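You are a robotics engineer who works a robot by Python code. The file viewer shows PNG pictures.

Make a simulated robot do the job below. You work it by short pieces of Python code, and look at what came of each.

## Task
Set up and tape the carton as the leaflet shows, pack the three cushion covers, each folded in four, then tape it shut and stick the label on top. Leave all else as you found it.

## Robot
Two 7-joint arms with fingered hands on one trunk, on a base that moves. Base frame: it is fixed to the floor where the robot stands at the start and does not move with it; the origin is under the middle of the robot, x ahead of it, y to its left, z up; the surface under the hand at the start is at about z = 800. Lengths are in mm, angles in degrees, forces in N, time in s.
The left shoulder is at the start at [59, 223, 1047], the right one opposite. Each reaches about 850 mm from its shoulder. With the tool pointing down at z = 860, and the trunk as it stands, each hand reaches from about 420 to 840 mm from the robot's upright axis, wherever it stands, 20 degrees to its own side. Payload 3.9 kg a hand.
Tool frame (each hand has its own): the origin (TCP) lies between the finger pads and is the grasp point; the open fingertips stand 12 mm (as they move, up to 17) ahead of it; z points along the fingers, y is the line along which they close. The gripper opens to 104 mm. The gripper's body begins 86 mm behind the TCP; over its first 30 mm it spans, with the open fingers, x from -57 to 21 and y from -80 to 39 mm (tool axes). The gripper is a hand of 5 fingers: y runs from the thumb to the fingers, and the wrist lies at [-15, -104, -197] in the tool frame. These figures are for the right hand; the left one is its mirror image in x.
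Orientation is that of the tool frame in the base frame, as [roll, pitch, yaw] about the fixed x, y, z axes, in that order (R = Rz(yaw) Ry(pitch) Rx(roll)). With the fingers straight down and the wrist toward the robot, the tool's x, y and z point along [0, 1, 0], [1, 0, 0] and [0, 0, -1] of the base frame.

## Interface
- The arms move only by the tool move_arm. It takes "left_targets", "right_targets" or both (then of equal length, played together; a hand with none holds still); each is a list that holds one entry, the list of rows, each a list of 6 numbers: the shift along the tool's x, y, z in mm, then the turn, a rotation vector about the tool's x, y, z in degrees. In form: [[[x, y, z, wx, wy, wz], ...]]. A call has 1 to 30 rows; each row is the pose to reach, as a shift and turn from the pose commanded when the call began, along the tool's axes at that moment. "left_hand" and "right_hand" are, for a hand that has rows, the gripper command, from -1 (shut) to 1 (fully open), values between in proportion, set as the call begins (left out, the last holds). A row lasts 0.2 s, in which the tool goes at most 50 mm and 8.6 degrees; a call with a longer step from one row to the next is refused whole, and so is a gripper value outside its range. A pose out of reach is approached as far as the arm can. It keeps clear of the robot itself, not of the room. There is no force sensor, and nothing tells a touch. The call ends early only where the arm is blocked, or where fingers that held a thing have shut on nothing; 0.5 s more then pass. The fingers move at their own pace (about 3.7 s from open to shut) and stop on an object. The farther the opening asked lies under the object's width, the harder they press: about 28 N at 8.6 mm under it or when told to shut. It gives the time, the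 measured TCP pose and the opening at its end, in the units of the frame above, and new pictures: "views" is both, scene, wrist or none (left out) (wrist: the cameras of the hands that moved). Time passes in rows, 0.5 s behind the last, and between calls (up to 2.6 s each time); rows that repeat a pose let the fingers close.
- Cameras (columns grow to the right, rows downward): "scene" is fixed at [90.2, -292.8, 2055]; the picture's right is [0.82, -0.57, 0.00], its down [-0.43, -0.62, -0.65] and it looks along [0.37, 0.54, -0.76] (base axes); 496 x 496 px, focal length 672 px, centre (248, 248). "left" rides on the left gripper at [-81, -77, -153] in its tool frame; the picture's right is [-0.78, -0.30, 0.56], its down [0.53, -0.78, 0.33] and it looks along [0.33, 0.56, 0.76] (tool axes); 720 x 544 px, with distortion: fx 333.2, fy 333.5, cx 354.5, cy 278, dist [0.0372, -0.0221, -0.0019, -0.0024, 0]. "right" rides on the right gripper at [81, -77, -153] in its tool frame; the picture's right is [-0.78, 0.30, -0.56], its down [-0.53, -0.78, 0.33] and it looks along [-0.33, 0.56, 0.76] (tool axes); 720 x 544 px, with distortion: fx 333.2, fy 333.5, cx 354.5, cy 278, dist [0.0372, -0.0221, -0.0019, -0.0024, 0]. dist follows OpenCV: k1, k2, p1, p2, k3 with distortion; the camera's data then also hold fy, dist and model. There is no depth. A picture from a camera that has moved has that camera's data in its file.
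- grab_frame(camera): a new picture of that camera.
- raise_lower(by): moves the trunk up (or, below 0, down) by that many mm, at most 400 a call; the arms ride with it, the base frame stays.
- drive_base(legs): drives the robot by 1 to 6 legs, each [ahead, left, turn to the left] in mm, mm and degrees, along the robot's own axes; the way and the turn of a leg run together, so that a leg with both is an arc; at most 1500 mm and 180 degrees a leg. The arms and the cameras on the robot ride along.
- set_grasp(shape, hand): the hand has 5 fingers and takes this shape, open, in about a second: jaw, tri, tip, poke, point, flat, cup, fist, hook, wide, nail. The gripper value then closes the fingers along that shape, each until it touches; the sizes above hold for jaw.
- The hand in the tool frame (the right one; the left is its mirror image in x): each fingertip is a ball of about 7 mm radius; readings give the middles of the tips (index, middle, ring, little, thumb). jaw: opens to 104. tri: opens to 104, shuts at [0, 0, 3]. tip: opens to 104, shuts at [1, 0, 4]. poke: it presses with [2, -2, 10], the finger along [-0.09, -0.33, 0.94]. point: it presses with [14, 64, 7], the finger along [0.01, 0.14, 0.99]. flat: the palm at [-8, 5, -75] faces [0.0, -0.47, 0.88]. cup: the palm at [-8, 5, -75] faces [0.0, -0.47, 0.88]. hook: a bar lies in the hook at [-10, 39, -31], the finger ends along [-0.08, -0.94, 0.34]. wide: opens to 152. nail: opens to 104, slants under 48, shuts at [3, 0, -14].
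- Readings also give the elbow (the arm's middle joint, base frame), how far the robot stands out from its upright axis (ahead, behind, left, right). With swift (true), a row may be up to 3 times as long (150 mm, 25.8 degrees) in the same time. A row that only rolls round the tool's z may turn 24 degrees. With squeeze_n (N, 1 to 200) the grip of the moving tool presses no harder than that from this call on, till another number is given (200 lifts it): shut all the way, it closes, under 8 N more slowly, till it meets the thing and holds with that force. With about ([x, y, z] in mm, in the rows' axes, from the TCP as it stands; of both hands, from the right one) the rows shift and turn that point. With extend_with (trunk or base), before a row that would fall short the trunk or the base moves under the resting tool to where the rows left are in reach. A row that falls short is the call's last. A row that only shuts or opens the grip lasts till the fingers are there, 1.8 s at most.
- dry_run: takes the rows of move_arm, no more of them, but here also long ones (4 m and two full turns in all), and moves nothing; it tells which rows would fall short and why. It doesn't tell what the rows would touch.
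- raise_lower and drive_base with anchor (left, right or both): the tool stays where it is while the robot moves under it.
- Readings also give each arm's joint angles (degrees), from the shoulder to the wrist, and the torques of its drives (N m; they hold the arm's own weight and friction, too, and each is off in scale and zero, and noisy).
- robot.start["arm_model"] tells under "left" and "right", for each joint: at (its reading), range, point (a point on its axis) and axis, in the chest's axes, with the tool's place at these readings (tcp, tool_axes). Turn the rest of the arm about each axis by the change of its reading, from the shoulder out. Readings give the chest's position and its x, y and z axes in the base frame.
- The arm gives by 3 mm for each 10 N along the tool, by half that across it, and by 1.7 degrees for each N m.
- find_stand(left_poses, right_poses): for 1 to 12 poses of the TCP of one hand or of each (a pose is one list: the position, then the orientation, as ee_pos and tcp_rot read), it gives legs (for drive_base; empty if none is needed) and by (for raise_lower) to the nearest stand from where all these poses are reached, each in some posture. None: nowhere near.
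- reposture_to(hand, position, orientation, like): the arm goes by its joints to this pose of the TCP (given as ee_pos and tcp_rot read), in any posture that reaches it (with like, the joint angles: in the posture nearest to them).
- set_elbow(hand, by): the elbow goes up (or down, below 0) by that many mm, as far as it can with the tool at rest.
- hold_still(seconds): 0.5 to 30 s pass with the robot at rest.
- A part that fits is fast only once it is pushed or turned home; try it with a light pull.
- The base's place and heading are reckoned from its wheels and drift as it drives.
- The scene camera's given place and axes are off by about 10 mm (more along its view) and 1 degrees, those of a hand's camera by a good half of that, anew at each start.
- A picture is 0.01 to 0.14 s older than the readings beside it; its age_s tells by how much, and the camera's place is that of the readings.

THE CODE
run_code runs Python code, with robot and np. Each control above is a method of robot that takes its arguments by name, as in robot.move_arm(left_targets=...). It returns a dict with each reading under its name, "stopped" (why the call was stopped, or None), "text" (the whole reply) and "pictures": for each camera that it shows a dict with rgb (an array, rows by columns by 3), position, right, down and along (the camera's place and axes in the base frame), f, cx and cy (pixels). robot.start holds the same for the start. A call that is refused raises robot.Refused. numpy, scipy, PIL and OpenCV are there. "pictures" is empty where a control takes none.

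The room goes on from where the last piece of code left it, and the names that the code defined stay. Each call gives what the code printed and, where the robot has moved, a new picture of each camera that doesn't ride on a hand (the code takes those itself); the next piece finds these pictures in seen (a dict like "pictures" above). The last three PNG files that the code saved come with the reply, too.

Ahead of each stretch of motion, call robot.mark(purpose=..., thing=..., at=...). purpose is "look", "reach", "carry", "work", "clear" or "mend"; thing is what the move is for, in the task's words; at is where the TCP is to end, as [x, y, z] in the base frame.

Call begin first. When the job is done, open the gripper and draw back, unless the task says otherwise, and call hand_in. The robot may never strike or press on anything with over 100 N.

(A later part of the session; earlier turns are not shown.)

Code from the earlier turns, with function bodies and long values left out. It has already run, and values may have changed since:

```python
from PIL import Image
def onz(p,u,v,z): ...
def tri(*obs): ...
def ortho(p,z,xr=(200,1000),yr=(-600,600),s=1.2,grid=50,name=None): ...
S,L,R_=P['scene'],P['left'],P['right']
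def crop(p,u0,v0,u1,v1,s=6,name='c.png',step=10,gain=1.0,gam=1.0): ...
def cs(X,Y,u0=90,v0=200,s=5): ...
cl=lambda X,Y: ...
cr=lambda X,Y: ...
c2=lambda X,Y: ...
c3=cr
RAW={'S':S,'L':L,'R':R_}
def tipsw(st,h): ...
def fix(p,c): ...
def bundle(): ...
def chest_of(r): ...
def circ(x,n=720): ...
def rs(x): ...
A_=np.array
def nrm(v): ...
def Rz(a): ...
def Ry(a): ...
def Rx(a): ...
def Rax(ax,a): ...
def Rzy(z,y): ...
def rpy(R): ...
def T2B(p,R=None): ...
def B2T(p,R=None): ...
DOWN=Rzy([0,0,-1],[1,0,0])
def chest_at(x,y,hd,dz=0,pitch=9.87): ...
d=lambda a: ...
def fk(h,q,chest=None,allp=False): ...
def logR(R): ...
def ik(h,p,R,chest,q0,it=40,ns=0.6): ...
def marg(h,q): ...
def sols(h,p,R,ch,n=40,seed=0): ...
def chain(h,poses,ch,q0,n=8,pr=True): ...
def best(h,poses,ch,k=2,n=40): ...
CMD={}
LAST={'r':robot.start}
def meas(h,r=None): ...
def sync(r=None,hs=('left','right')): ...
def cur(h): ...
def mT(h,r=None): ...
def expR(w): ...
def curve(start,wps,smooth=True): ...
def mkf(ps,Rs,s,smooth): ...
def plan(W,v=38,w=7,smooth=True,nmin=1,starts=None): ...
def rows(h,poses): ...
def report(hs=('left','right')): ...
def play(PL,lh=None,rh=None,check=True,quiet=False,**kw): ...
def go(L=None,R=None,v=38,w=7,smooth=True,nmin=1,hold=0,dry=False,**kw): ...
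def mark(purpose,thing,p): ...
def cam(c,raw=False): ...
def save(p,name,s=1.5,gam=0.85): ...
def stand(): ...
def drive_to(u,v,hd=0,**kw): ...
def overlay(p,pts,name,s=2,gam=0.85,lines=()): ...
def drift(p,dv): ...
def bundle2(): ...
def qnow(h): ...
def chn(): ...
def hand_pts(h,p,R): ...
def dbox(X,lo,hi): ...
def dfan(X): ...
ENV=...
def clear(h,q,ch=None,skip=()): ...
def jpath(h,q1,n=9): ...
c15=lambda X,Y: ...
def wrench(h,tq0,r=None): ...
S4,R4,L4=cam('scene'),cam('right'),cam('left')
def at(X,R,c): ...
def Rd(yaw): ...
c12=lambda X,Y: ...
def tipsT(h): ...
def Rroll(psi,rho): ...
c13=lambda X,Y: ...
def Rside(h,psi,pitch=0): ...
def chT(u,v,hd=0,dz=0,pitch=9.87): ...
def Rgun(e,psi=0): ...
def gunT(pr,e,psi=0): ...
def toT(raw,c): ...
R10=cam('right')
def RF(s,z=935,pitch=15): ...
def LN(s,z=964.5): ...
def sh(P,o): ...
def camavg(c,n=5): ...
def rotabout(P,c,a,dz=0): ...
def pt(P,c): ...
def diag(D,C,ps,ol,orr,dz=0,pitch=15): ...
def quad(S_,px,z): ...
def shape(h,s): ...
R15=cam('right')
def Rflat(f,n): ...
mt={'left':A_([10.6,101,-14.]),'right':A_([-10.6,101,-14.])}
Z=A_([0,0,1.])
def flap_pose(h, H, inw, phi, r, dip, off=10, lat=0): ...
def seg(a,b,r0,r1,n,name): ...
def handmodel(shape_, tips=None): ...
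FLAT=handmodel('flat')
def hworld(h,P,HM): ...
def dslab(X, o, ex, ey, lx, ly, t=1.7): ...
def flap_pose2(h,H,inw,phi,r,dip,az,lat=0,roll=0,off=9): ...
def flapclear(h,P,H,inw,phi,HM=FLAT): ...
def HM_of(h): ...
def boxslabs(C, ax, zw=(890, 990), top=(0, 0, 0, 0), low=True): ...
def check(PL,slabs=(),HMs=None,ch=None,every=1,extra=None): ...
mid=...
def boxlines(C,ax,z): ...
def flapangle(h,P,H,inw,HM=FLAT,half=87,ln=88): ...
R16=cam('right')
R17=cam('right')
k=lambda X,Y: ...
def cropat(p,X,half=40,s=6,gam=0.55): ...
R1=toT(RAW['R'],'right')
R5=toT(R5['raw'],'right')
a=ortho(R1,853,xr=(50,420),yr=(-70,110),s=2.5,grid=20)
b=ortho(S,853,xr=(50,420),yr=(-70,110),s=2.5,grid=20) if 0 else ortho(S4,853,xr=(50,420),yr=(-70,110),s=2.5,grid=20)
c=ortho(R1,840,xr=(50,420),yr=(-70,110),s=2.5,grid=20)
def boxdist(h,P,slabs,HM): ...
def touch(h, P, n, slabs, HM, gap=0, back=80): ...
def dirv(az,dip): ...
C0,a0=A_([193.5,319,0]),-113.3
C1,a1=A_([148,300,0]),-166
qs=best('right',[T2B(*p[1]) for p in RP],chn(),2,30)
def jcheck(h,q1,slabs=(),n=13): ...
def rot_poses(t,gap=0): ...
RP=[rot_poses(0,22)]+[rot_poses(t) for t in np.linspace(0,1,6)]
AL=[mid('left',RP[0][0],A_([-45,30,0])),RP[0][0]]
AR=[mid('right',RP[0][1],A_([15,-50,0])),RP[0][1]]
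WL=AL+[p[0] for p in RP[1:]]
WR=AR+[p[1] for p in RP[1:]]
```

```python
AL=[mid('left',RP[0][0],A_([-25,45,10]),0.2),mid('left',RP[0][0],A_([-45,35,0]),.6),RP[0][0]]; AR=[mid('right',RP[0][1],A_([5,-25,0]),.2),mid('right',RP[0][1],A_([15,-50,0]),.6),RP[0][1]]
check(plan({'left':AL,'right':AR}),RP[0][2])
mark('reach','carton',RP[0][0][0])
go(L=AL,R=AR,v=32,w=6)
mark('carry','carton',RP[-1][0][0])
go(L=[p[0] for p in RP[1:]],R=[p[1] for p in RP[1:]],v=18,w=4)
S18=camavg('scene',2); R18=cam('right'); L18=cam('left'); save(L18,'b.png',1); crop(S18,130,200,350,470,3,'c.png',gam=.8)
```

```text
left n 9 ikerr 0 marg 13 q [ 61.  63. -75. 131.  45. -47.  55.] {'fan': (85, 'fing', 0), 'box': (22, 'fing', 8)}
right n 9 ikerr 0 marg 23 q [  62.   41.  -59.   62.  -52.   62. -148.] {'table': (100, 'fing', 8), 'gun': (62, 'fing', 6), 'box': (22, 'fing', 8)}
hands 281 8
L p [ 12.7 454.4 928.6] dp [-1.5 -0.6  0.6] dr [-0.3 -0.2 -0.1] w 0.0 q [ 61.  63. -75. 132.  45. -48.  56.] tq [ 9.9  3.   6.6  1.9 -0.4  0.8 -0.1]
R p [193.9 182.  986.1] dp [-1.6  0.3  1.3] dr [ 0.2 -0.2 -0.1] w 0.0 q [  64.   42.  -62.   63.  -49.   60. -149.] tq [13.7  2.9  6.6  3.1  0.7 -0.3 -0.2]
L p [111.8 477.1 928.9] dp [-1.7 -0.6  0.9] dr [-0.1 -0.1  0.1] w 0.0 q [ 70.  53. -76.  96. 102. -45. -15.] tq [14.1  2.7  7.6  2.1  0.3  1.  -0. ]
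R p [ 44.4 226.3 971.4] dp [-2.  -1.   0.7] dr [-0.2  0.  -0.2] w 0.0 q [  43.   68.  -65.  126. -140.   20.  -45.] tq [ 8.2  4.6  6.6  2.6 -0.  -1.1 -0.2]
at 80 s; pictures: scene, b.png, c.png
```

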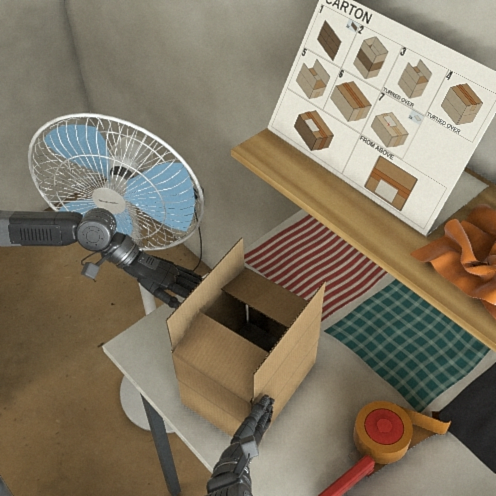

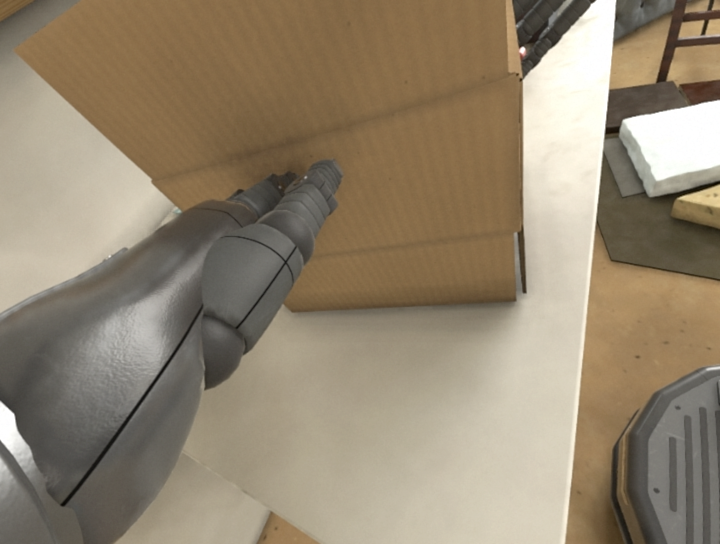

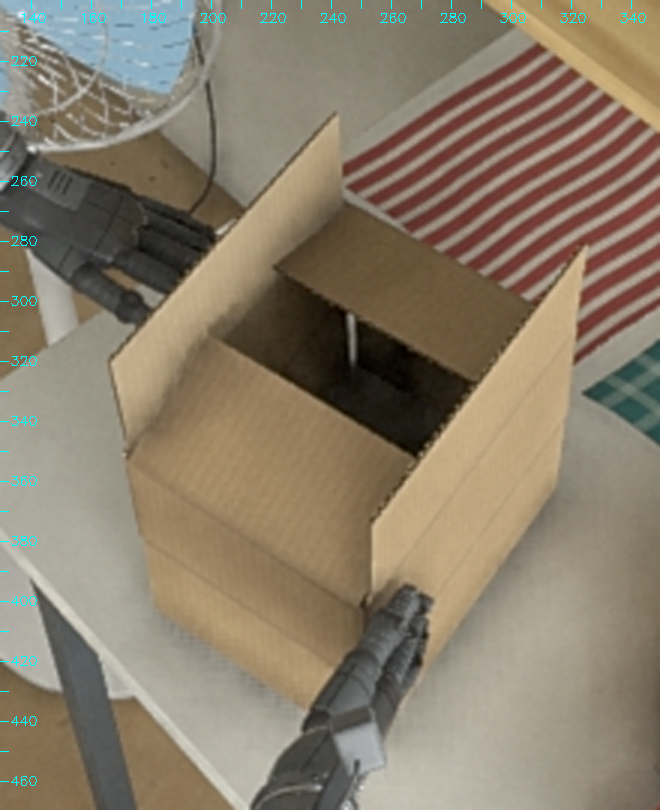

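```python
k=lambda X,Y:cs(X,Y,130,200,3)
Q=quad(S18,[k(335,113),k(586,243),k(371,521),k(109,362)],1082)
Cb=np.r_[Q.mean(0),0]; ab=np.degrees(np.arctan2(*((Q[0]+Q[1]-Q[2]-Q[3])[::-1]))); print(Cb,ab)
print(onz(L18,515,300,801),onz(L18,292,311,801))
e_=d(ab); s_=d(ab+90)
SL=boxslabs(Cb,ab,top=(63,75,0,0))
Rmin=Rz(ab)@DOWN
Pmin=lambda z:(Cb-22*s_+z*Z,Rmin)
Pout=sh(cur('right'),A_([10,-70,50]))
qa,_=ik('right',*T2B(*Pout),chn(),qnow('right'))
Pup=(Cb-110*s_+[-10,0,1125],Rmin)
for q in sols('right',*T2B(*Pup),chn(),30): print(q.round(),marg('right',q))
def jcheck(h,q1,slabs=(),n=11,q0=None,HM=None):
    q0=qnow(h) if q0 is None else q0; HM=HM or HM_of(h)
    for t in np.linspace(0,1,n):
        q=q0+(q1-q0)*t; P=B2T(*fk(h,q,chn())); X=hworld(h,P,HM)
        o={k_:int((A_([f(x) for x in X])-HM[2]).min()) for k_,f in ENV.items()}
        if len(slabs): o['box']=int(boxdist(h,P,slabs,HM)[0])
        print(P[0].round(),{k_:v for k_,v in o.items() if v<100})
JAW=handmodel('jaw',[[6,59,3],[-11,59,4],[-28,60,0],[-43,57,-19],[0,-60,2]])
q1,e=ik('right',*T2B(*Pup),chn(),[100,50,-85,100,70,-90,80]);print(qa.round(),q1.round(),e)
jcheck('right',q1,SL,q0=qa,HM=JAW)
```

```text
corners [[277.0, 419.0], [318.0, 235.0], [91.0, 179.0], [50.0, 362.0]] c [184. 299.] sides [189. 233. 187. 234.] dirs [ -77.4 -166.3  102.8   14.2] angles [88.4 91.1 89.1 91.3]
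[184.06 298.85   0.  ] 13.91743571806901
[ 50.63 363.1  801.  ] [278.32 419.2  801.  ]
[ 93.  34. -68.  87.  67. -84.  36.] 31.23354767861916
[ 105.   36.  -85.   87. -103.   74. -141.] 31.11803777512236
[ 131.   30. -126.   87.  -78.   49. -141.] 20.928962403162586
[  82.   28.  -49.   87. -125.   95. -150.] 20.488897558364954
[  71.   15.  -26.   87.   36. -107.   18.] 7.986417632433614
[  70.   11.  -20.   87. -151.  110. -167.] 4.995273900286037
[ 141.   20. -146.   87.  122.  -36.   32.] 1.355805985996767
[ 69. -23.  19.  87. 158. 112. 154.] 0.40667569123082714
[  69.  -23.   20.   87.  -23. -112.  -26.] 0.04513459112014573
[-55. 147.  64.  87.  95. -56.  41.] 0.0
[ -55.  147.   64.   87.  -85.   56. -139.] 0.0
[ 67.  80. -83. 123. -92.  13. -84.] [103.  36. -82.  87.  75. -76.  39.] 5.9040257648078684e-05
[  56.  157. 1021.] {'box': 27}
[ 103.  164. 1088.] {'box': 12}
[ 153.  150. 1146.] {'box': 11}
[ 200.  123. 1185.] {'box': 38}
[ 241.   93. 1203.] {'box': 84}
[ 272.   71. 1199.] {'shelf': 84}
[ 290.   64. 1181.] {'shelf': 63, 'box': 92}
[ 291.   75. 1157.] {'shelf': 50, 'box': 57}
[ 277.  103. 1135.] {'shelf': 53, 'box': 75}
[ 246.  144. 1123.] {'shelf': 76, 'box': 68}
[ 201.  192. 1125.] {'box': 34}
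at 80 s; pictures: none, as the robot has not moved
```

```python
print('shelf',tri((S4,*c3(693,462)),(R10,*c13(114,186))),tri((S4,*c3(697,445)),(R10,*c13(100,176))))
print(boxdist('left',mT('left'),SL,FLAT),boxdist('right',mT('right'),SL,FLAT))
Lc=touch('left',cur('left'),-s_,SL,FLAT,-3.5)
Rr=at(Cb-89*s_+15*e_+958*Z,Rflat(dirv(ab+6,12),s_+0.05*Z),mt['right'])
Rg=touch('right',Rr,s_,SL,FLAT,5); Rc=touch('right',Rr,s_,SL,FLAT,-3.5)
print(boxdist('left',sh(Lc,4*s_),SL,FLAT),boxdist('right',Rg,SL,FLAT))
pull=A_([-45,0,0])
WL=[cur('left'),Lc,sh(Lc,pull)]; WR=[Rg,Rc,sh(Rc,pull)]
check(plan({'left':WL,'right':WR})); go(L=WL,R=WR,dry=True);
```

```text
shelf (array([ 391. ,  578.3, 1128.1]), [1.4, 1.4]) (array([ 390.8,  576.3, 1143.2]), [1.1, 1.1])
(np.float64(10.140272751829372), 'fing', array([165.14, 405.27, 968.18])) (np.float64(-7.0), 'fing', array([123.83, 191.88, 915.37]))
(np.float64(0.7899196213344721), 'fing', array([169.06, 396.6 , 967.05])) (np.float64(5.066855729622375), 'fing', array([210.07, 199.42, 939.03]))
left n 6 ikerr 0 marg 38 q [ 69.  57. -77. 106.  96. -42.  -8.] {'fan': (110, 'wrist', 0)}
right n 6 ikerr 0 marg 22 q [  26.   55.  -46.  117. -139.   11.  -67.] {'table': (90, 'fing', 0)}
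hands 174 4
6 rows: every row is in reach
left fingertips at the last pose, as now bent (base frame): [[403.0, 405.0, 971.0], [426.0, 412.0, 963.0], [435.0, 434.0, 960.0], [435.0, 468.0, 963.0], [356.0, 419.0, 992.0]]
right fingertips at the last pose, as now bent (base frame): [[478.0, 222.0, 982.0], [482.0, 226.0, 958.0], [469.0, 222.0, 939.0], [442.0, 209.0, 923.0], [444.0, 202.0, 1020.0]]
at 80 s; pictures: scene
```

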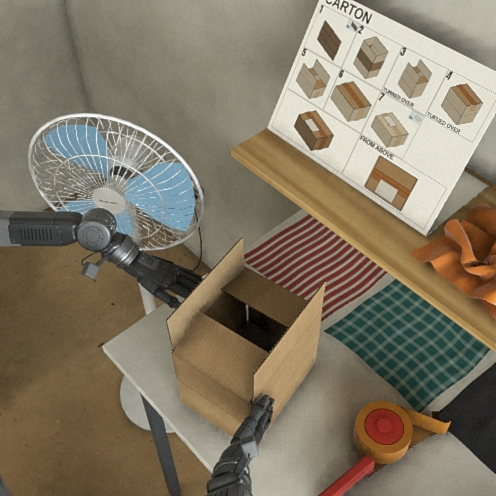

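```python
Cb=A_([185,303,0.]); SL=boxslabs(Cb,ab,top=(63,75,0,0))
Lc=touch('left',cur('left'),-s_,SL,FLAT,-3)
Rr=at(Cb-89*s_+5*e_+962*Z,Rflat(dirv(ab+6,12),s_+0.05*Z),mt['right'])
Rg=touch('right',Rr,s_,SL,FLAT,7); Rc=touch('right',Rr,s_,SL,FLAT,-3)
mark('carry','carton',Lc[0]+pull)
go(L=[cur('left'),cur('left'),Lc],R=[sh(cur('right'),-10*s_),Rg,Rc],v=20,w=5)
go(L=sh(Lc,pull),R=sh(Rc,pull),v=14)
S18=camavg('scene',2); L18=cam('left'); save(L18,'b.png',1); crop(S18,130,200,350,470,3,'c.png',gam=.8)
```

```text
L p [115.5 469.4 929.1] dp [-0.2  0.4  1.1] dr [-0.3 -0.3  0.4] w 0.0 q [ 71.  52. -76.  96. 101. -44. -14.] tq [13.4  1.1  7.4  2.7  0.4  1.  -0.1]
R p [118.8 239.4 994.2] dp [-0.7 -2.2  0.6] dr [-0.6 -0.1 -0.1] w 0.0 q [  38.   55.  -56.  111. -137.    8.  -64.] tq [ 9.2  3.   7.   5.  -0.1 -1.3 -0.1]
L p [ 69.  470.2 928.8] dp [-1.7  1.3  0.8] dr [-0.2 -0.2  0.6] w 96.0 q [ 70.  58. -78. 107.  96. -41.  -6.] tq [12.2  0.1  7.6  2.4  0.6  1.2 -0.2]
R p [ 73.2 239.4 994.3] dp [-1.2 -2.2  0.7] dr [-0.6 -0.1 -0.4] w 0.0 q [  23.   56.  -42.  120. -141.   12.  -66.] tq [ 8.3  4.4  5.3  4.8  0.1 -1.6 -0.2]
at 84 s; pictures: scene, b.png, c.png
```

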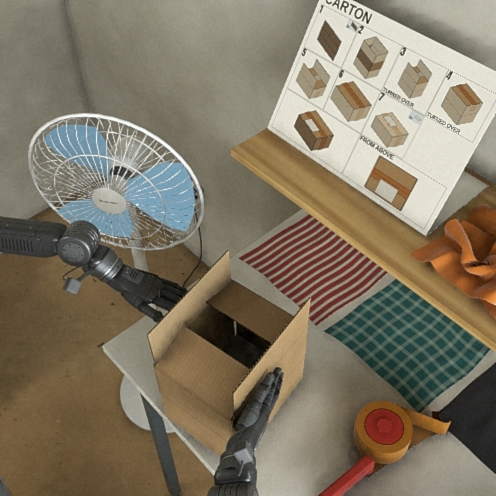

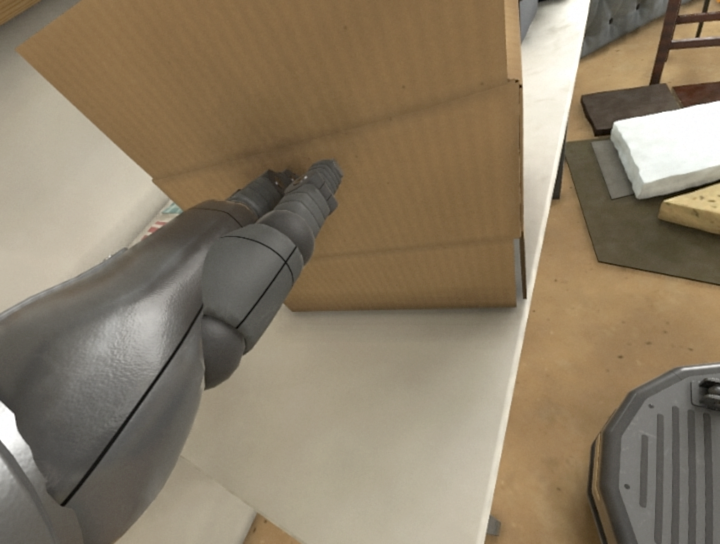

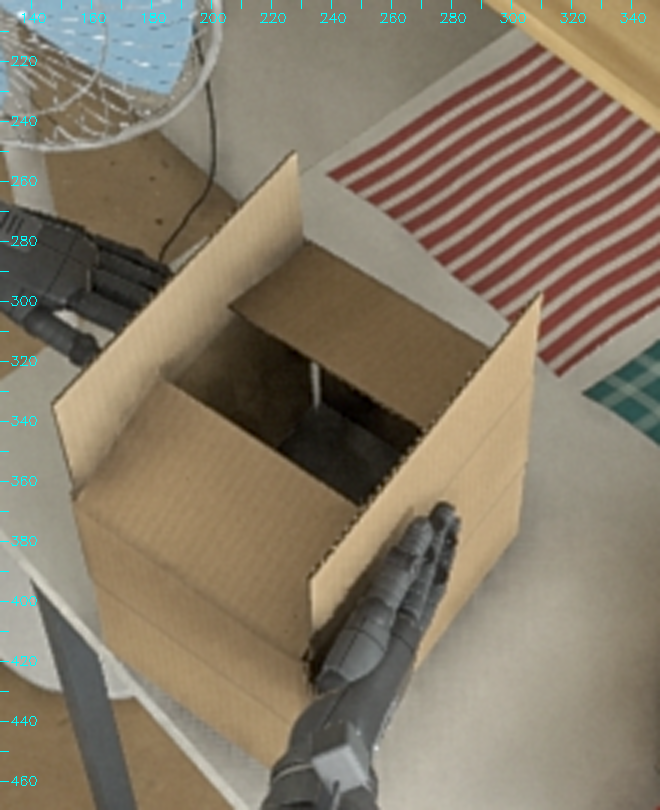

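```python
Q=quad(S18,[k(294,151),k(541,292),k(308,581),k(52,405)],1082)
b0,b1=onz(L18,516,305,801),onz(L18,292,311,801); print(b0,b1)
ab=np.degrees(np.arctan2(*((b1-b0)[[1,0]]))); e_=d(ab); s_=d(ab+90); Cb=(b0+b1)/2-90.5*s_; Cb[2]=0; print(Cb,ab)
SL=boxslabs(Cb,ab,top=(63,75,0,0))
HB=Cb+89*s_+994.5*Z; HA=Cb-89*s_+994.5*Z
# left hand poses for folding B
def Lfold(phi,r,dip,az=18,lat=0,roll=0,off=9): return flap_pose2('left',HB,-s_,phi,r,dip,az,lat,roll,off)
L0=Lfold(-14,68,22)
Pout=sh(cur('right'),A_([5,-95,45]))
WL=[sh(cur('left'),18*s_+10*Z),L0]
check(plan({'left':WL,'right':[Pout]}),SL)
mark('reach','carton long flap',L0[0])
go(L=WL,R=[Pout],v=30,w=6); sync()
shape('right','jaw')
Rmin=Rz(ab)@DOWN
Pup=(Cb-90*s_+[0,0,1130],Rmin)
q1,e=ik('right',*T2B(*Pup),chn(),[100,50,-85,100,70,-90,80]);print(q1.round(),e)
jcheck('right',q1,SL)
```

```text
corners [[236.0, 413.0], [271.0, 227.0], [42.0, 175.0], [7.0, 360.0]] c [139. 294.] sides [189. 235. 189. 234.] dirs [ -79.2 -167.3  100.5   12.9] angles [87.9 92.  87.8 92.4]
[  7.33 360.41 801.  ] [236.06 413.81 801.  ]
[142.27 298.98   0.  ] 13.143248872951029
left n 5 ikerr 0 marg 29 q [ 83.  61. -73. 115.  94. -57.  -6.] {'box': (16, 'fing', 0)}
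right n 5 ikerr 0 marg 25 q [  67.   78.  -88.  117. -130.   -9.  -58.] {'box': (4, 'fing', 0)}
hands 202 0
L p [  54.5  488.6 1034.2] dp [-1.6 -0.8  0.6] dr [ 0.1 -0.3  0.1] w 96.0 q [ 84.  61. -74. 116.  94. -57.  -5.] tq [11.8  0.9  7.2 -0.1  0.1  1.  -0. ]
R p [  77.9  146.9 1039. ] dp [-1.6  0.3  0.4] dr [-0.1 -0.1  0.2] w 96.0 q [  62.   79.  -83.  117. -136.   -9.  -52.] tq [ 7.4  3.8  8.2  2.2  0.2 -0.9 -0.2]
right jaw [[6.3, 59.9, 1.5], [-11.2, 61.2, 4.3], [-28.4, 63.9, -2.0], [-45.2, 61.5, -22.0], [9.7, -52.9, 4.0]] None
[104.  37. -82.  95.  75. -79.  47.] 4.19061203726027e-05
[  77.  145. 1039.] {'box': 25}
[ 110.  148. 1115.] {'box': 41}
[ 148.  130. 1180.] {'box': 46}
[ 187.   98. 1225.] {'box': 81}
[ 225.   66. 1243.] {}
[ 257.   44. 1238.] {'shelf': 91}
[ 276.   41. 1214.] {'shelf': 71, 'box': 94}
[ 279.   61. 1181.] {'shelf': 60, 'box': 57}
[ 262.  101. 1151.] {'shelf': 68, 'box': 80}
[ 222.  155. 1132.] {'shelf': 97, 'box': 65}
[ 163.  211. 1130.] {'box': 37}
at 87 s; pictures: scene
```

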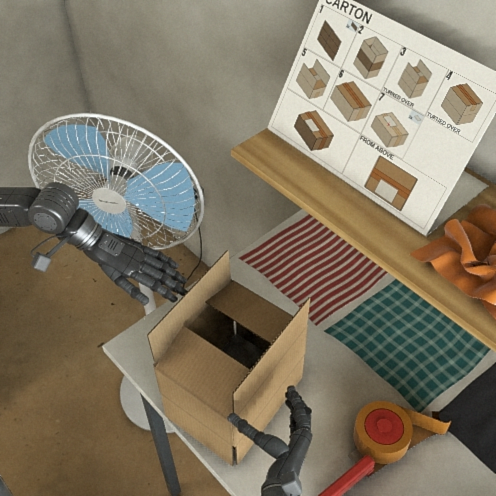

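```python
def repost(h,P,like):
    p,R=T2B(*P); r=robot.reposture_to(hand=h,position=[float(x) for x in p],orientation=[float(x) for x in rpy(R)],like=[float(x) for x in like]); LAST['r']=r; CMD[h]=(p,R); report([h]); return r
Pup=(Cb-95*s_+[-5,0,1135],Rmin)
q1,e=ik('right',*T2B(*Pup),chn(),q1)
mark('reach','carton short flaps',Cb-24*s_+1003*Z)
repost('right',Pup,q1); sync()
R19=cam('right'); overlay(R19,{},'a.png',1.2,lines=[boxlines(Cb,ab,1082),boxlines(Cb,ab,992)]); print(LAST['r']['right_fingertips'])
```

```text
R p [ 158.9  206.7 1134.8] dp [ 0.1  0.2 -0.2] dr [ 0.1  0.  -0.1] w 96.8 q [104.  38. -79.  96.  75. -81.  46.] tq [13.2 -0.5  7.8 -1.  -0.2  0.8 -0. ]
[[6.5, 59.5, 3.1], [-11.4, 58.4, 4.1], [-27.4, 58.5, 0.4], [-43.0, 57.6, -19.0], [0.2, -59.8, 2.5]]
at 94 s; pictures: scene, a.png
```

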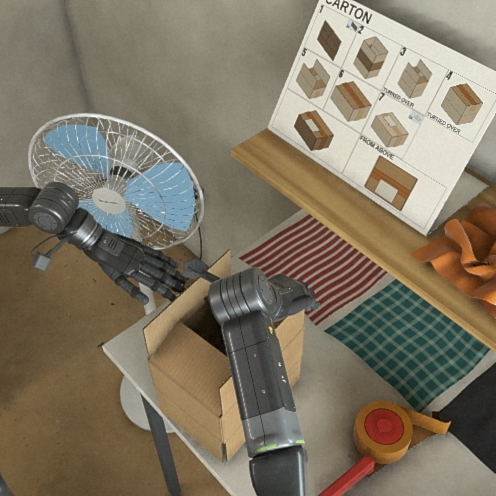

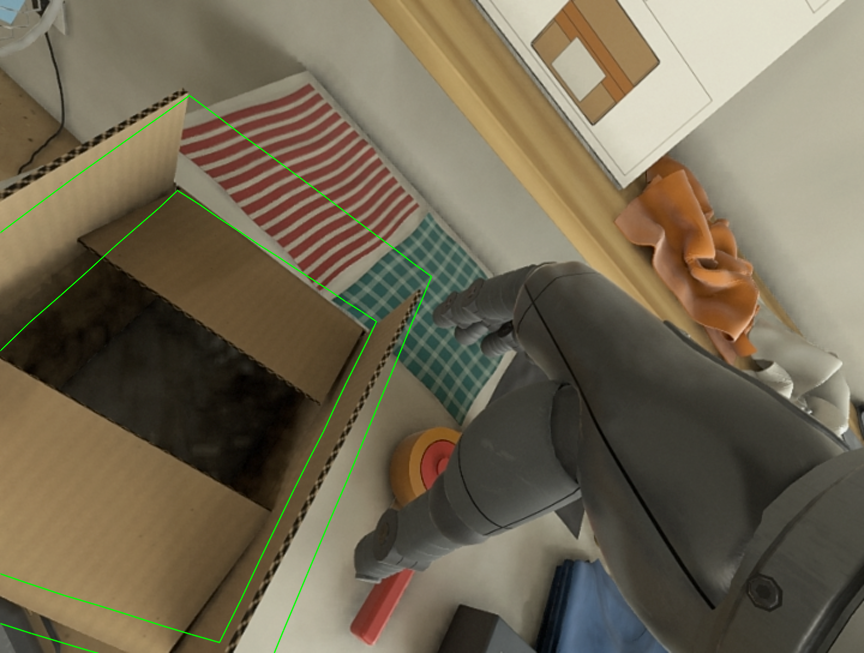

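```python
S19=camavg('scene',2); L19=cam('left'); crop(S19,130,200,350,470,3,'c.png',gam=.8); overlay(L19,{},'b.png',1,lines=[boxlines(Cb,ab,1082),boxlines(Cb,ab,992)])
print([onz(R19,*c12(*p),1082).round(1) for p in [(186,93),(0,190),(421,289),(230,650)]])
print([onz(R19,*c12(*p),991).round(1) for p in [(177,187),(364,330),(0,594),(150,653)]])
```

```text
[array([ 238. ,  415.8, 1082. ]), array([ 129.4,  401.2, 1082. ]), array([ 263.3,  238.7, 1082. ]), array([  52.7,  203.9, 1082. ])]
[array([241.3, 417. , 991. ]), array([264.6, 241.6, 991. ]), array([ 14.7, 285.6, 991. ]), array([ 27. , 211.3, 991. ])]
at 97 s; pictures: c.png, b.png
```

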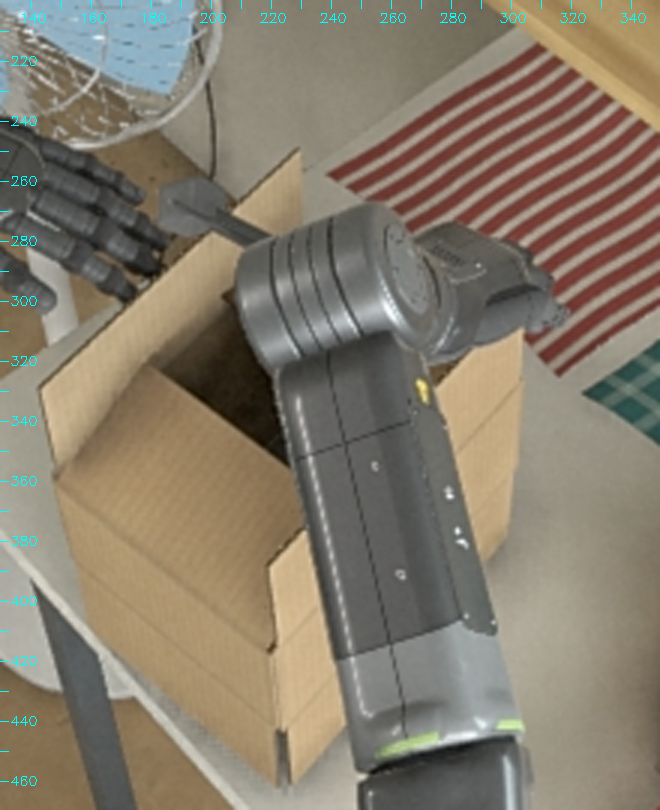

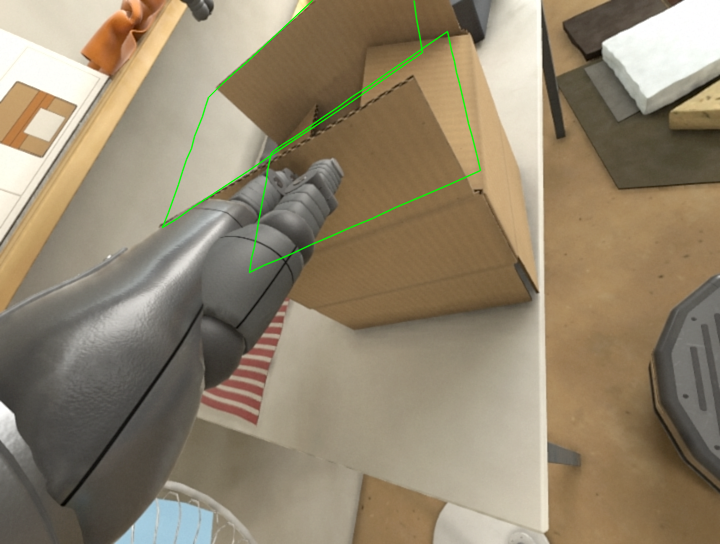

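```python
b0,b1=onz(L19,528,300,801),onz(L19,355,328,801); print(b0,b1, onz(S19,*k(39,392),1082),onz(S19,*k(298,148),1082),onz(S19,*k(276,652),993),onz(S19,*k(56,482),993))
ab=8.0; e_=d(ab); s_=d(ab+90); Cb=A_([134,312.5,0]); print(Cb+[[119*a*e_+89*b*s_ for b in(1,-1)] for a in(1,-1)])
SL=boxslabs(Cb,ab,top=(63,75,0,0)); HB=Cb+89*s_+994.5*Z; HA=Cb-89*s_+994.5*Z; Rmin=Rz(ab)@DOWN
WR=[(Cb-24*s_+1105*Z,Rmin),(Cb-22*s_+1050*Z,Rmin),(Cb-22*s_+1000*Z,Rmin)]
L0=Lfold(-12,68,22)
check(plan({'left':[L0],'right':WR}),boxslabs(Cb,ab,top=(None,None,0,0)))
WL=[Lfold(0,68,24),Lfold(30,68,28),Lfold(56,68,28)]
print([flapangle('left',P,HB,-s_,half=117) for P in WL])
mark('work','carton short flaps',WR[-1][0])
go(L=[L0],R=WR,v=22)
mark('work','carton long flap',WL[-1][0])
go(L=WL,v=16,w=4); report(['right'])
R20=cam('right'); L20=cam('left'); save(R20,'a.png',1); save(L20,'b.png',1)
```

```text
[ 11.45 380.86 801.  ] [237.18 416.53 801.  ] [   7.26  372.79 1082.  ] [ 239.58  412.82 1082.  ] [ 28.47 192.95 993.  ] [  2.56 369.98 993.  ]
[[[239.46 417.2    0.  ]
  [264.23 240.93   0.  ]]

 [[  3.77 384.07   0.  ]
  [ 28.54 207.8    0.  ]]]
left n 7 ikerr 0 marg 29 q [ 83.  61. -72. 110. 102. -60. -18.] {'box': (0, 'fing', 0)}
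right n 7 ikerr 0 marg 31 q [ 95.  28. -91. 103.  58. -76.  72.] {'box': (12, 'fing', 5)}
hands 78 6
[(0, 69, 'fing'), (30, 69, 'fing'), (56, 69, 'fing')]
L p [  65.2  507.2 1034.9] dp [-0.4 -0.4  0.4] dr [ 0.  -0.1 -0.1] w 96.0 q [ 84.  61. -72. 110. 102. -60. -18.] tq [12.4  1.4  7.4  0.2  0.3  0.8  0. ]
R p [ 136.9  290.6 1000.4] dp [-0.2 -0.1  0.4] dr [-0.2  0.1  0.3] w 96.4 q [ 93.  28. -88. 103.  57. -78.  70.] tq [12.7  0.4  6.9  0.1 -0.2  0.3 -0.1]
L p [  74.2  435.8 1026.6] dp [-0.8 -0.1  0.8] dr [-0.3 -0.  -0.1] w 96.0 q [ 88.  47. -77. 107.  93. -63.  -4.] tq [13.4 -1.5  7.2  0.7  0.2  1.  -0. ]
R p [ 136.6  290.2 1000.2] dp [-0.4 -0.5  0.2] dr [-0.2  0.1  0.3] w 91.5 q [ 93.  28. -88. 103.  57. -78.  70.] tq [12.6  0.2  7.2  0.1 -0.3  0.6 -0.1]
at 104 s; pictures: scene, a.png, b.png
```

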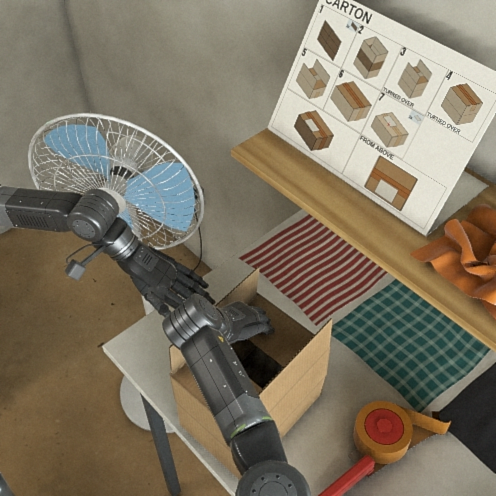

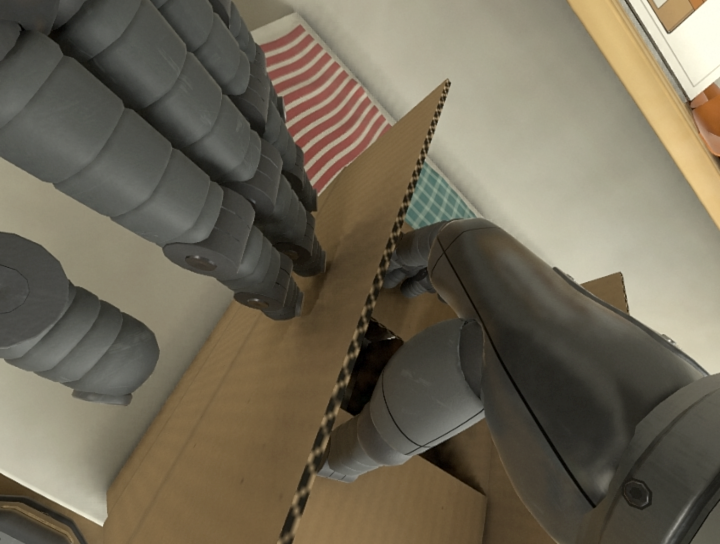

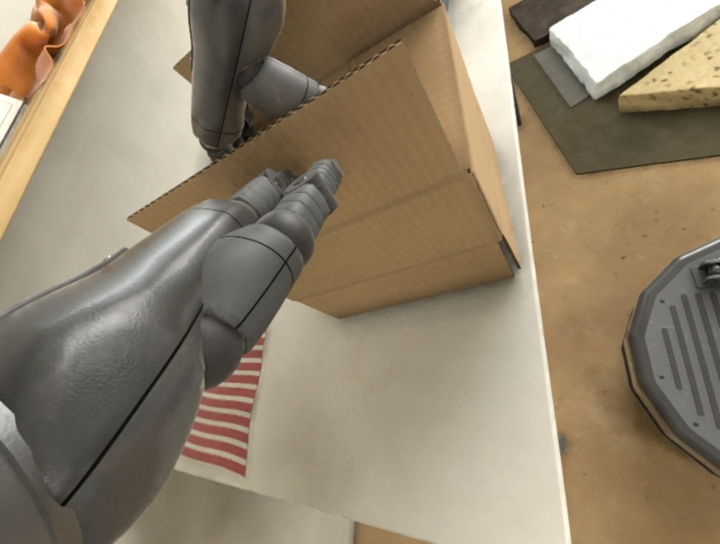

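```python
S20=camavg('scene',2); crop(S20,150,250,350,490,3,'c.png',gam=.8)
print('Bfar',tri((R20,448,80),(L20,129,218),(S20,258,270)))
print('Afar',tri((R20,623,272),(L20,174,68),(S20,333,320)))
print('Bbot far',tri((R20,224,314),(L20,340,317)),onz(L20,340,317,801))
print('Bbot near',tri((R20,107,487),(L20,513,275)),onz(L20,513,275,801))
print('hinge nl',tri((L20,468,172),(S20,171,374)))
print(tipsT('left'),tipsT('right'))
```

```text
Bfar (array([ 249.7,  343.4, 1080.8]), [3.7, 2.7, 5.9])
Afar (array([ 269.5,  167.4, 1080.3]), [2.3, 1.4, 3.6])
Bbot far (array([157.9, 369.3, 901.6]), [21.9, 21.9]) [248.66 355.04 801.  ]
Bbot near (array([ 19.5, 330.5, 809.7]), [2.0, 2.0]) [ 19.07 325.93 801.  ]
hinge nl (array([ 15.9, 321.2, 987.9]), [1.2, 1.2])
[[ 104.99  344.47 1052.39]
 [ 129.51  344.77 1047.52]
 [ 146.48  362.49 1051.32]
 [ 156.46  391.45 1064.24]
 [  62.03  368.47 1074.76]] [[ 194.55  305.22  996.97]
 [ 195.42  287.46  996.54]
 [ 198.46  271.54  999.79]
 [ 199.84  256.05 1019.25]
 [  81.01  282.7   998.3 ]]
at 106 s; pictures: c.png
```

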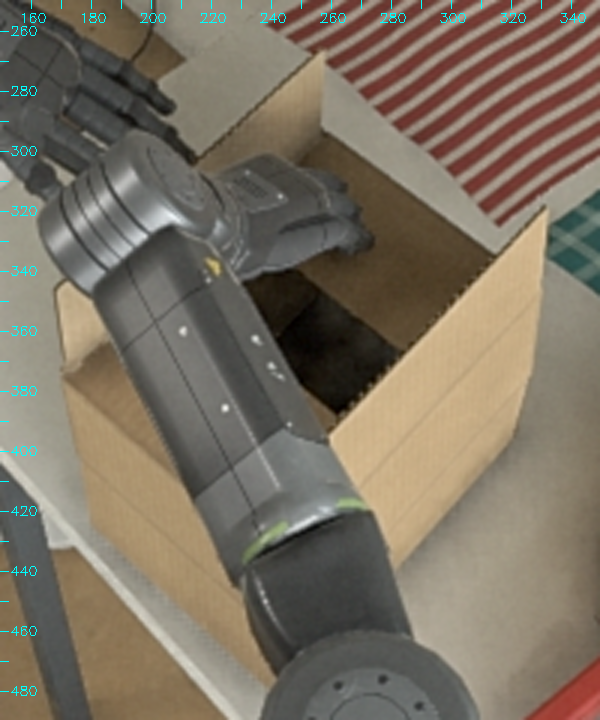

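```python
ab=7.2; e_=d(ab); s_=d(ab+90); Cb=A_([145,251,0.]); HB=Cb+89*s_+992*Z; HA=Cb-89*s_+992*Z; Rmin=Rz(ab)@DOWN
WR=[(Cb-24*s_+998*Z,Rmin),(Cb-24*s_+966*Z,Rmin)]
L0=Lfold(-4,78,22)
check(plan({'left':[L0],'right':WR}),boxslabs(Cb,ab,top=(None,None,0,0)))
mark('mend','carton short flaps',WR[-1][0])
go(L=[Lfold(-4,66,25),L0],R=WR,v=16)
WL=[Lfold(8,76,24),Lfold(30,70,27)]
mark('work','carton long flap',WL[-1][0])
go(L=WL,v=10,w=4); report(['right'])
R20=cam('right'); L20=cam('left'); save(R20,'a.png',1); overlay(L20,{},'b.png',1,lines=[boxlines(Cb,ab,801),boxlines(Cb,ab,990)]);
```

```text
left n 3 ikerr 0 marg 36 q [ 86.  50. -74. 108.  96. -60.  -9.] {'box': (2, 'fing', 0)}
right n 3 ikerr 0 marg 39 q [ 90.  38. -90. 105.  54. -72.  66.] {'box': (8, 'palm', 2)}
hands 50 2
L p [  79.3  437.5 1044.6] dp [-1.  -1.1  0.1] dr [-0.1 -0.   0. ] w 96.0 q [ 86.  50. -74. 108.  96. -60.  -8.] tq [13.6  0.7  7.8  0.1  0.   1.   0. ]
R p [147.8 226.3 967.3] dp [-0.2 -0.8  1.3] dr [-0.1  0.2  0.1] w 91.7 q [ 89.  38. -90. 105.  55. -72.  66.] tq [11.3 -0.   6.1 -0.1 -0.1  0.2 -0.1]
L p [  84.3  398.6 1043.1] dp [-0.5 -0.3  1.9] dr [-0.8 -0.5  0.4] w 96.0 q [ 89.  41. -76. 104.  92. -63.  -2.] tq [13.6 -2.1  6.8  0.   0.1  1.1 -0.1]
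R p [147.8 225.5 966.7] dp [-0.3 -1.7  0.7] dr [-0.2  0.3 -0. ] w 89.8 q [ 89.  38. -90. 105.  55. -72.  66.] tq [11.9 -0.7  6.5  0.2 -0.1  0.8 -0. ]
at 112 s; pictures: scene, a.png, b.png
```

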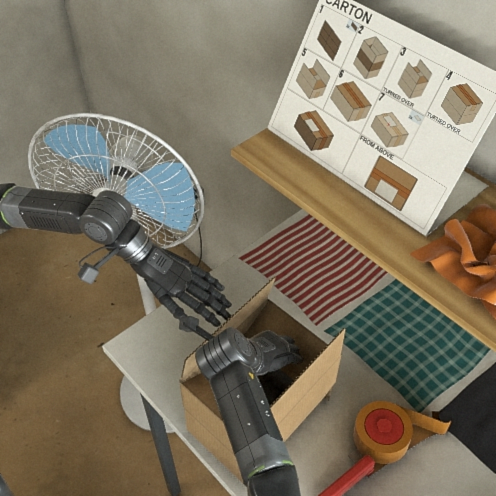

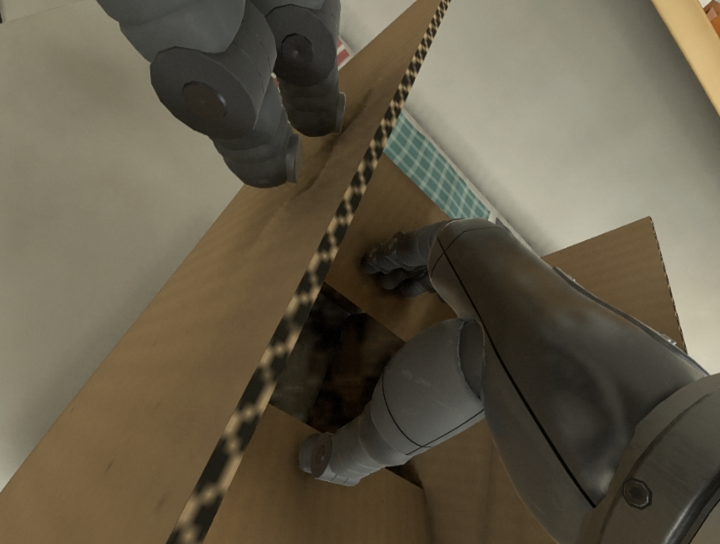

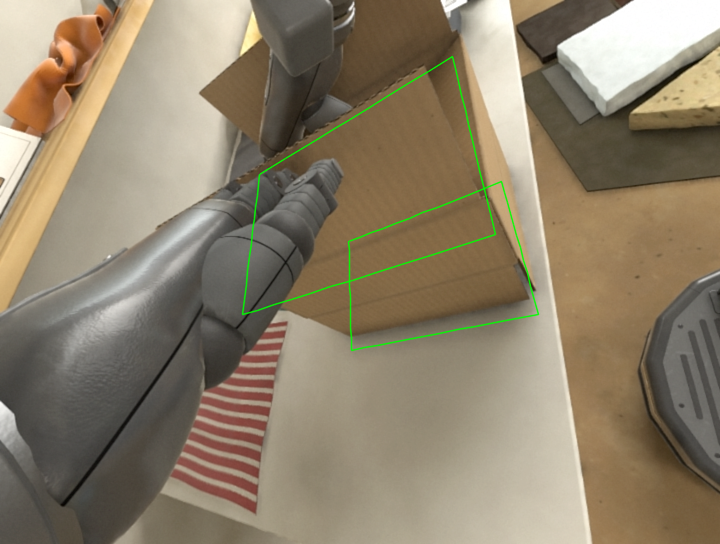

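```python
S20=camavg('scene',2); crop(S20,160,260,360,490,3,'c.png',gam=.8)
print('Afar',tri((R20,651,216),(L20,199,92),(S20,345,329)))
print('Bfar',tri((L20,157,226),(S20,274,279)))
print('Bnear',tri((L20,425,67),(S20,187,362)))
print('hinge nl',tri((L20,484,192),(S20,181,381)))
print('Bbot',onz(L20,527,298,801),onz(L20,352,335,801),tri((L20,535,291),(S20,186,427)))
```

```text
Afar (array([ 271.2,  140.8, 1079.2]), [2.7, 1.6, 3.5])
Bfar (array([ 255. ,  303.4, 1082.2]), [3.4, 3.4])
Bnear (array([  25. ,  272.1, 1078. ]), [0.6, 0.6])
hinge nl (array([ 19.2, 294.5, 994. ]), [0.7, 0.7])
Bbot [ 23.43 306.34 801.  ] [252.86 334.27 801.  ] (array([ 14.9, 302.3, 809.8]), [0.8, 0.8])
at 114 s; pictures: c.png
```

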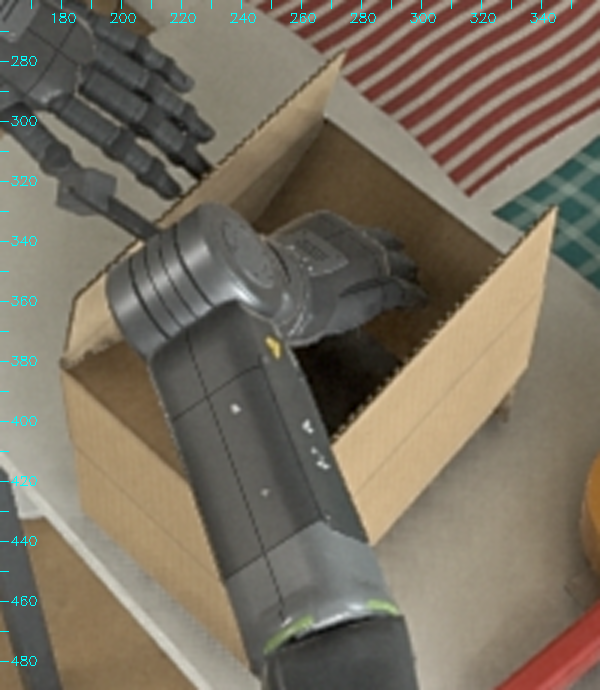

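```python
ab=7.2; e_=d(ab); s_=d(ab+90); Cb=A_([149.5,229,0.]); HB=Cb+89*s_+992*Z; Rmin=Rz(ab)@DOWN
def Ledge(phi,dz=0,dip=8,az=10,over=24,lat=25):
    a=np.radians(phi); E=HB+88*(np.sin(a)*-s_+np.cos(a)*Z)+lat*e_
    f=dirv(ab-90+az,dip); R=Rflat(f,-Z); X=E+over*f+(9+dz)*Z
    return at(X,R,mt['left'])
WL=[sh(cur('left'),A_([8,24,6])),sh(Ledge(5,14),26*s_),Ledge(5,12)]; WR=[(Cb-22*s_+997*Z,Rmin)]
check(plan({'left':WL,'right':WR}),boxslabs(Cb,ab,top=(None,None,8,0)))
mark('mend','carton long flap',WL[-1][0])
go(L=WL,R=WR,v=14)
S21=camavg('scene',2); R21=cam('right'); L21=cam('left'); save(R21,'a.png',1); overlay(L21,{},'b.png',1,lines=[boxlines(Cb,ab,801),boxlines(Cb,ab,990)]); crop(S21,160,260,360,490,3,'c.png',gam=.8);
```

```text
left n 6 ikerr 0 marg 41 q [ 78.  39. -67.  93. 104. -52. -28.] {'box': (10, 'fing', 0)}
right n 6 ikerr 0 marg 39 q [ 92.  40. -88. 105.  58. -73.  62.] {'box': (12, 'fing', 5)}
hands 30 0
L p [ 133.7  372.3 1049.8] dp [-0.7 -0.6  0.3] dr [-0.1 -0.1 -0.2] w 96.0 q [ 79.  39. -68.  94. 104. -51. -28.] tq [15.2  1.   7.6  1.   0.4  1.  -0. ]
R p [152.5 206.  997.2] dp [ 0.2 -1.1  0.2] dr [-0.2  0.2  0.1] w 95.8 q [ 93.  41. -89. 105.  59. -72.  62.] tq [12.6 -0.2  6.6 -0.5 -0.1  0.3 -0.1]
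at 119 s; pictures: scene, a.png, b.png, c.png
```

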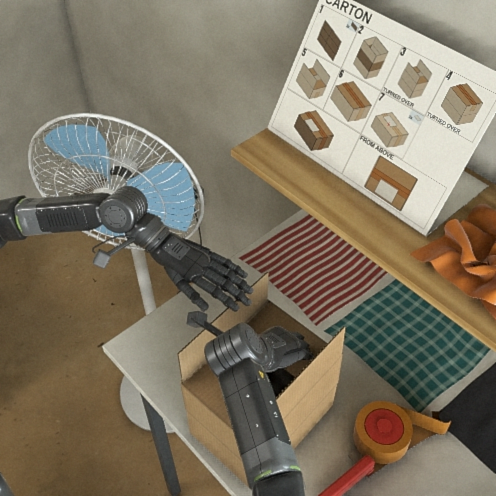

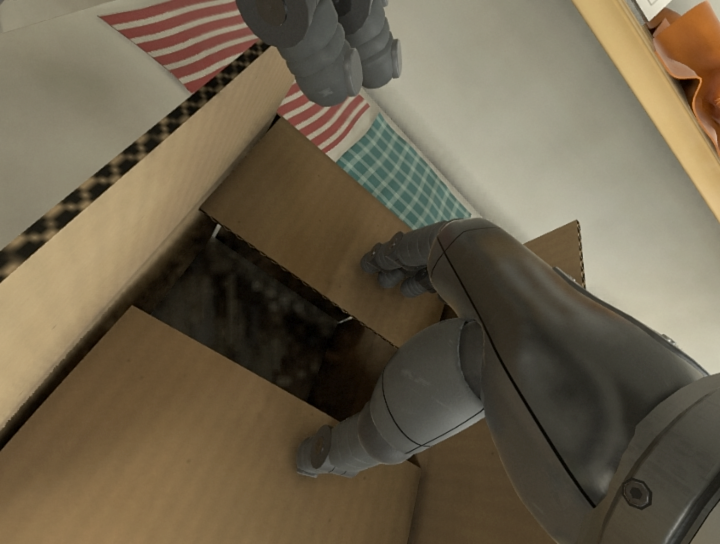

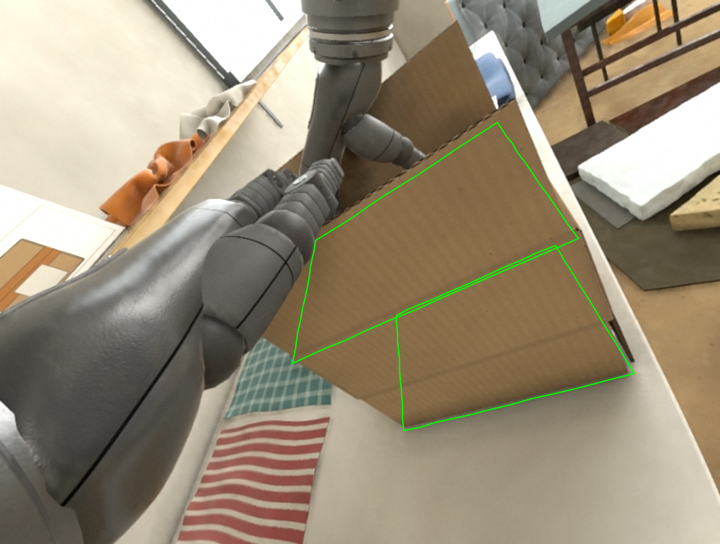

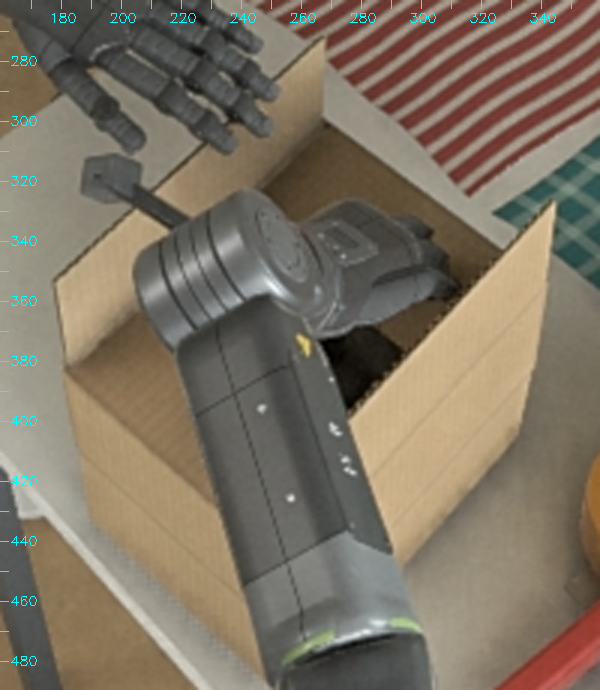

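```python
print(onz(L21,628,371,801),onz(L21,403,426,801),tri((L21,513,100),(S21,177.5,353.5)),tri((L21,580,231),(S21,181,383)))
Cb=A_([150,224,0.]); HB=Cb+89*s_+992*Z; HA=Cb-89*s_+992*Z
WL=[Ledge(1,0,over=24),Ledge(8,-5,over=24),Ledge(22,-5,over=22),Ledge(42,-4,dip=12,over=16)]
print([flapangle('left',P,HB,-s_,half=117) for P in WL])
check(plan({'left':WL,'right':[cur('right')]}))
mark('work','carton long flap',WL[-1][0])
go(L=WL,v=8,w=4); report(['right'])
S21=camavg('scene',2); R21=cam('right'); L21=cam('left'); save(R21,'a.png',1); overlay(L21,{},'b.png',1,lines=[boxlines(Cb,ab,801),boxlines(Cb,ab,990)]);
```

```text
[ 22.37 300.38 801.  ] [258.02 328.13 801.  ] (array([  22.5,  294.1, 1081.8]), [0.5, 0.5]) (array([ 18. , 295.1, 987.1]), [1.4, 1.4])
[None, None, None, (37, 89, 'fing')]
left n 2 ikerr 0 marg 52 q [ 80.  32. -73.  90.  98. -50. -23.] {}
right n 2 ikerr 0 marg 39 q [ 93.  40. -89. 105.  59. -73.  62.] {}
hands 10 1
L p [ 137.1  326.8 1022. ] dp [-0.9 -1.1  4.4] dr [-0.9  0.2 -0.2] w 96.0 q [ 80.  32. -73.  90.  99. -50. -23.] tq [13.1 -0.   5.1  0.9 -0.2  0.2 -0.3]
R p [152.  205.7 997. ] dp [-0.2 -1.5  0. ] dr [-0.2  0.3  0.1] w 91.4 q [ 93.  41. -89. 105.  59. -72.  62.] tq [12.3 -1.1  7.2 -0.9 -0.1  0.7 -0.1]
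at 123 s; pictures: scene, a.png, b.png
```

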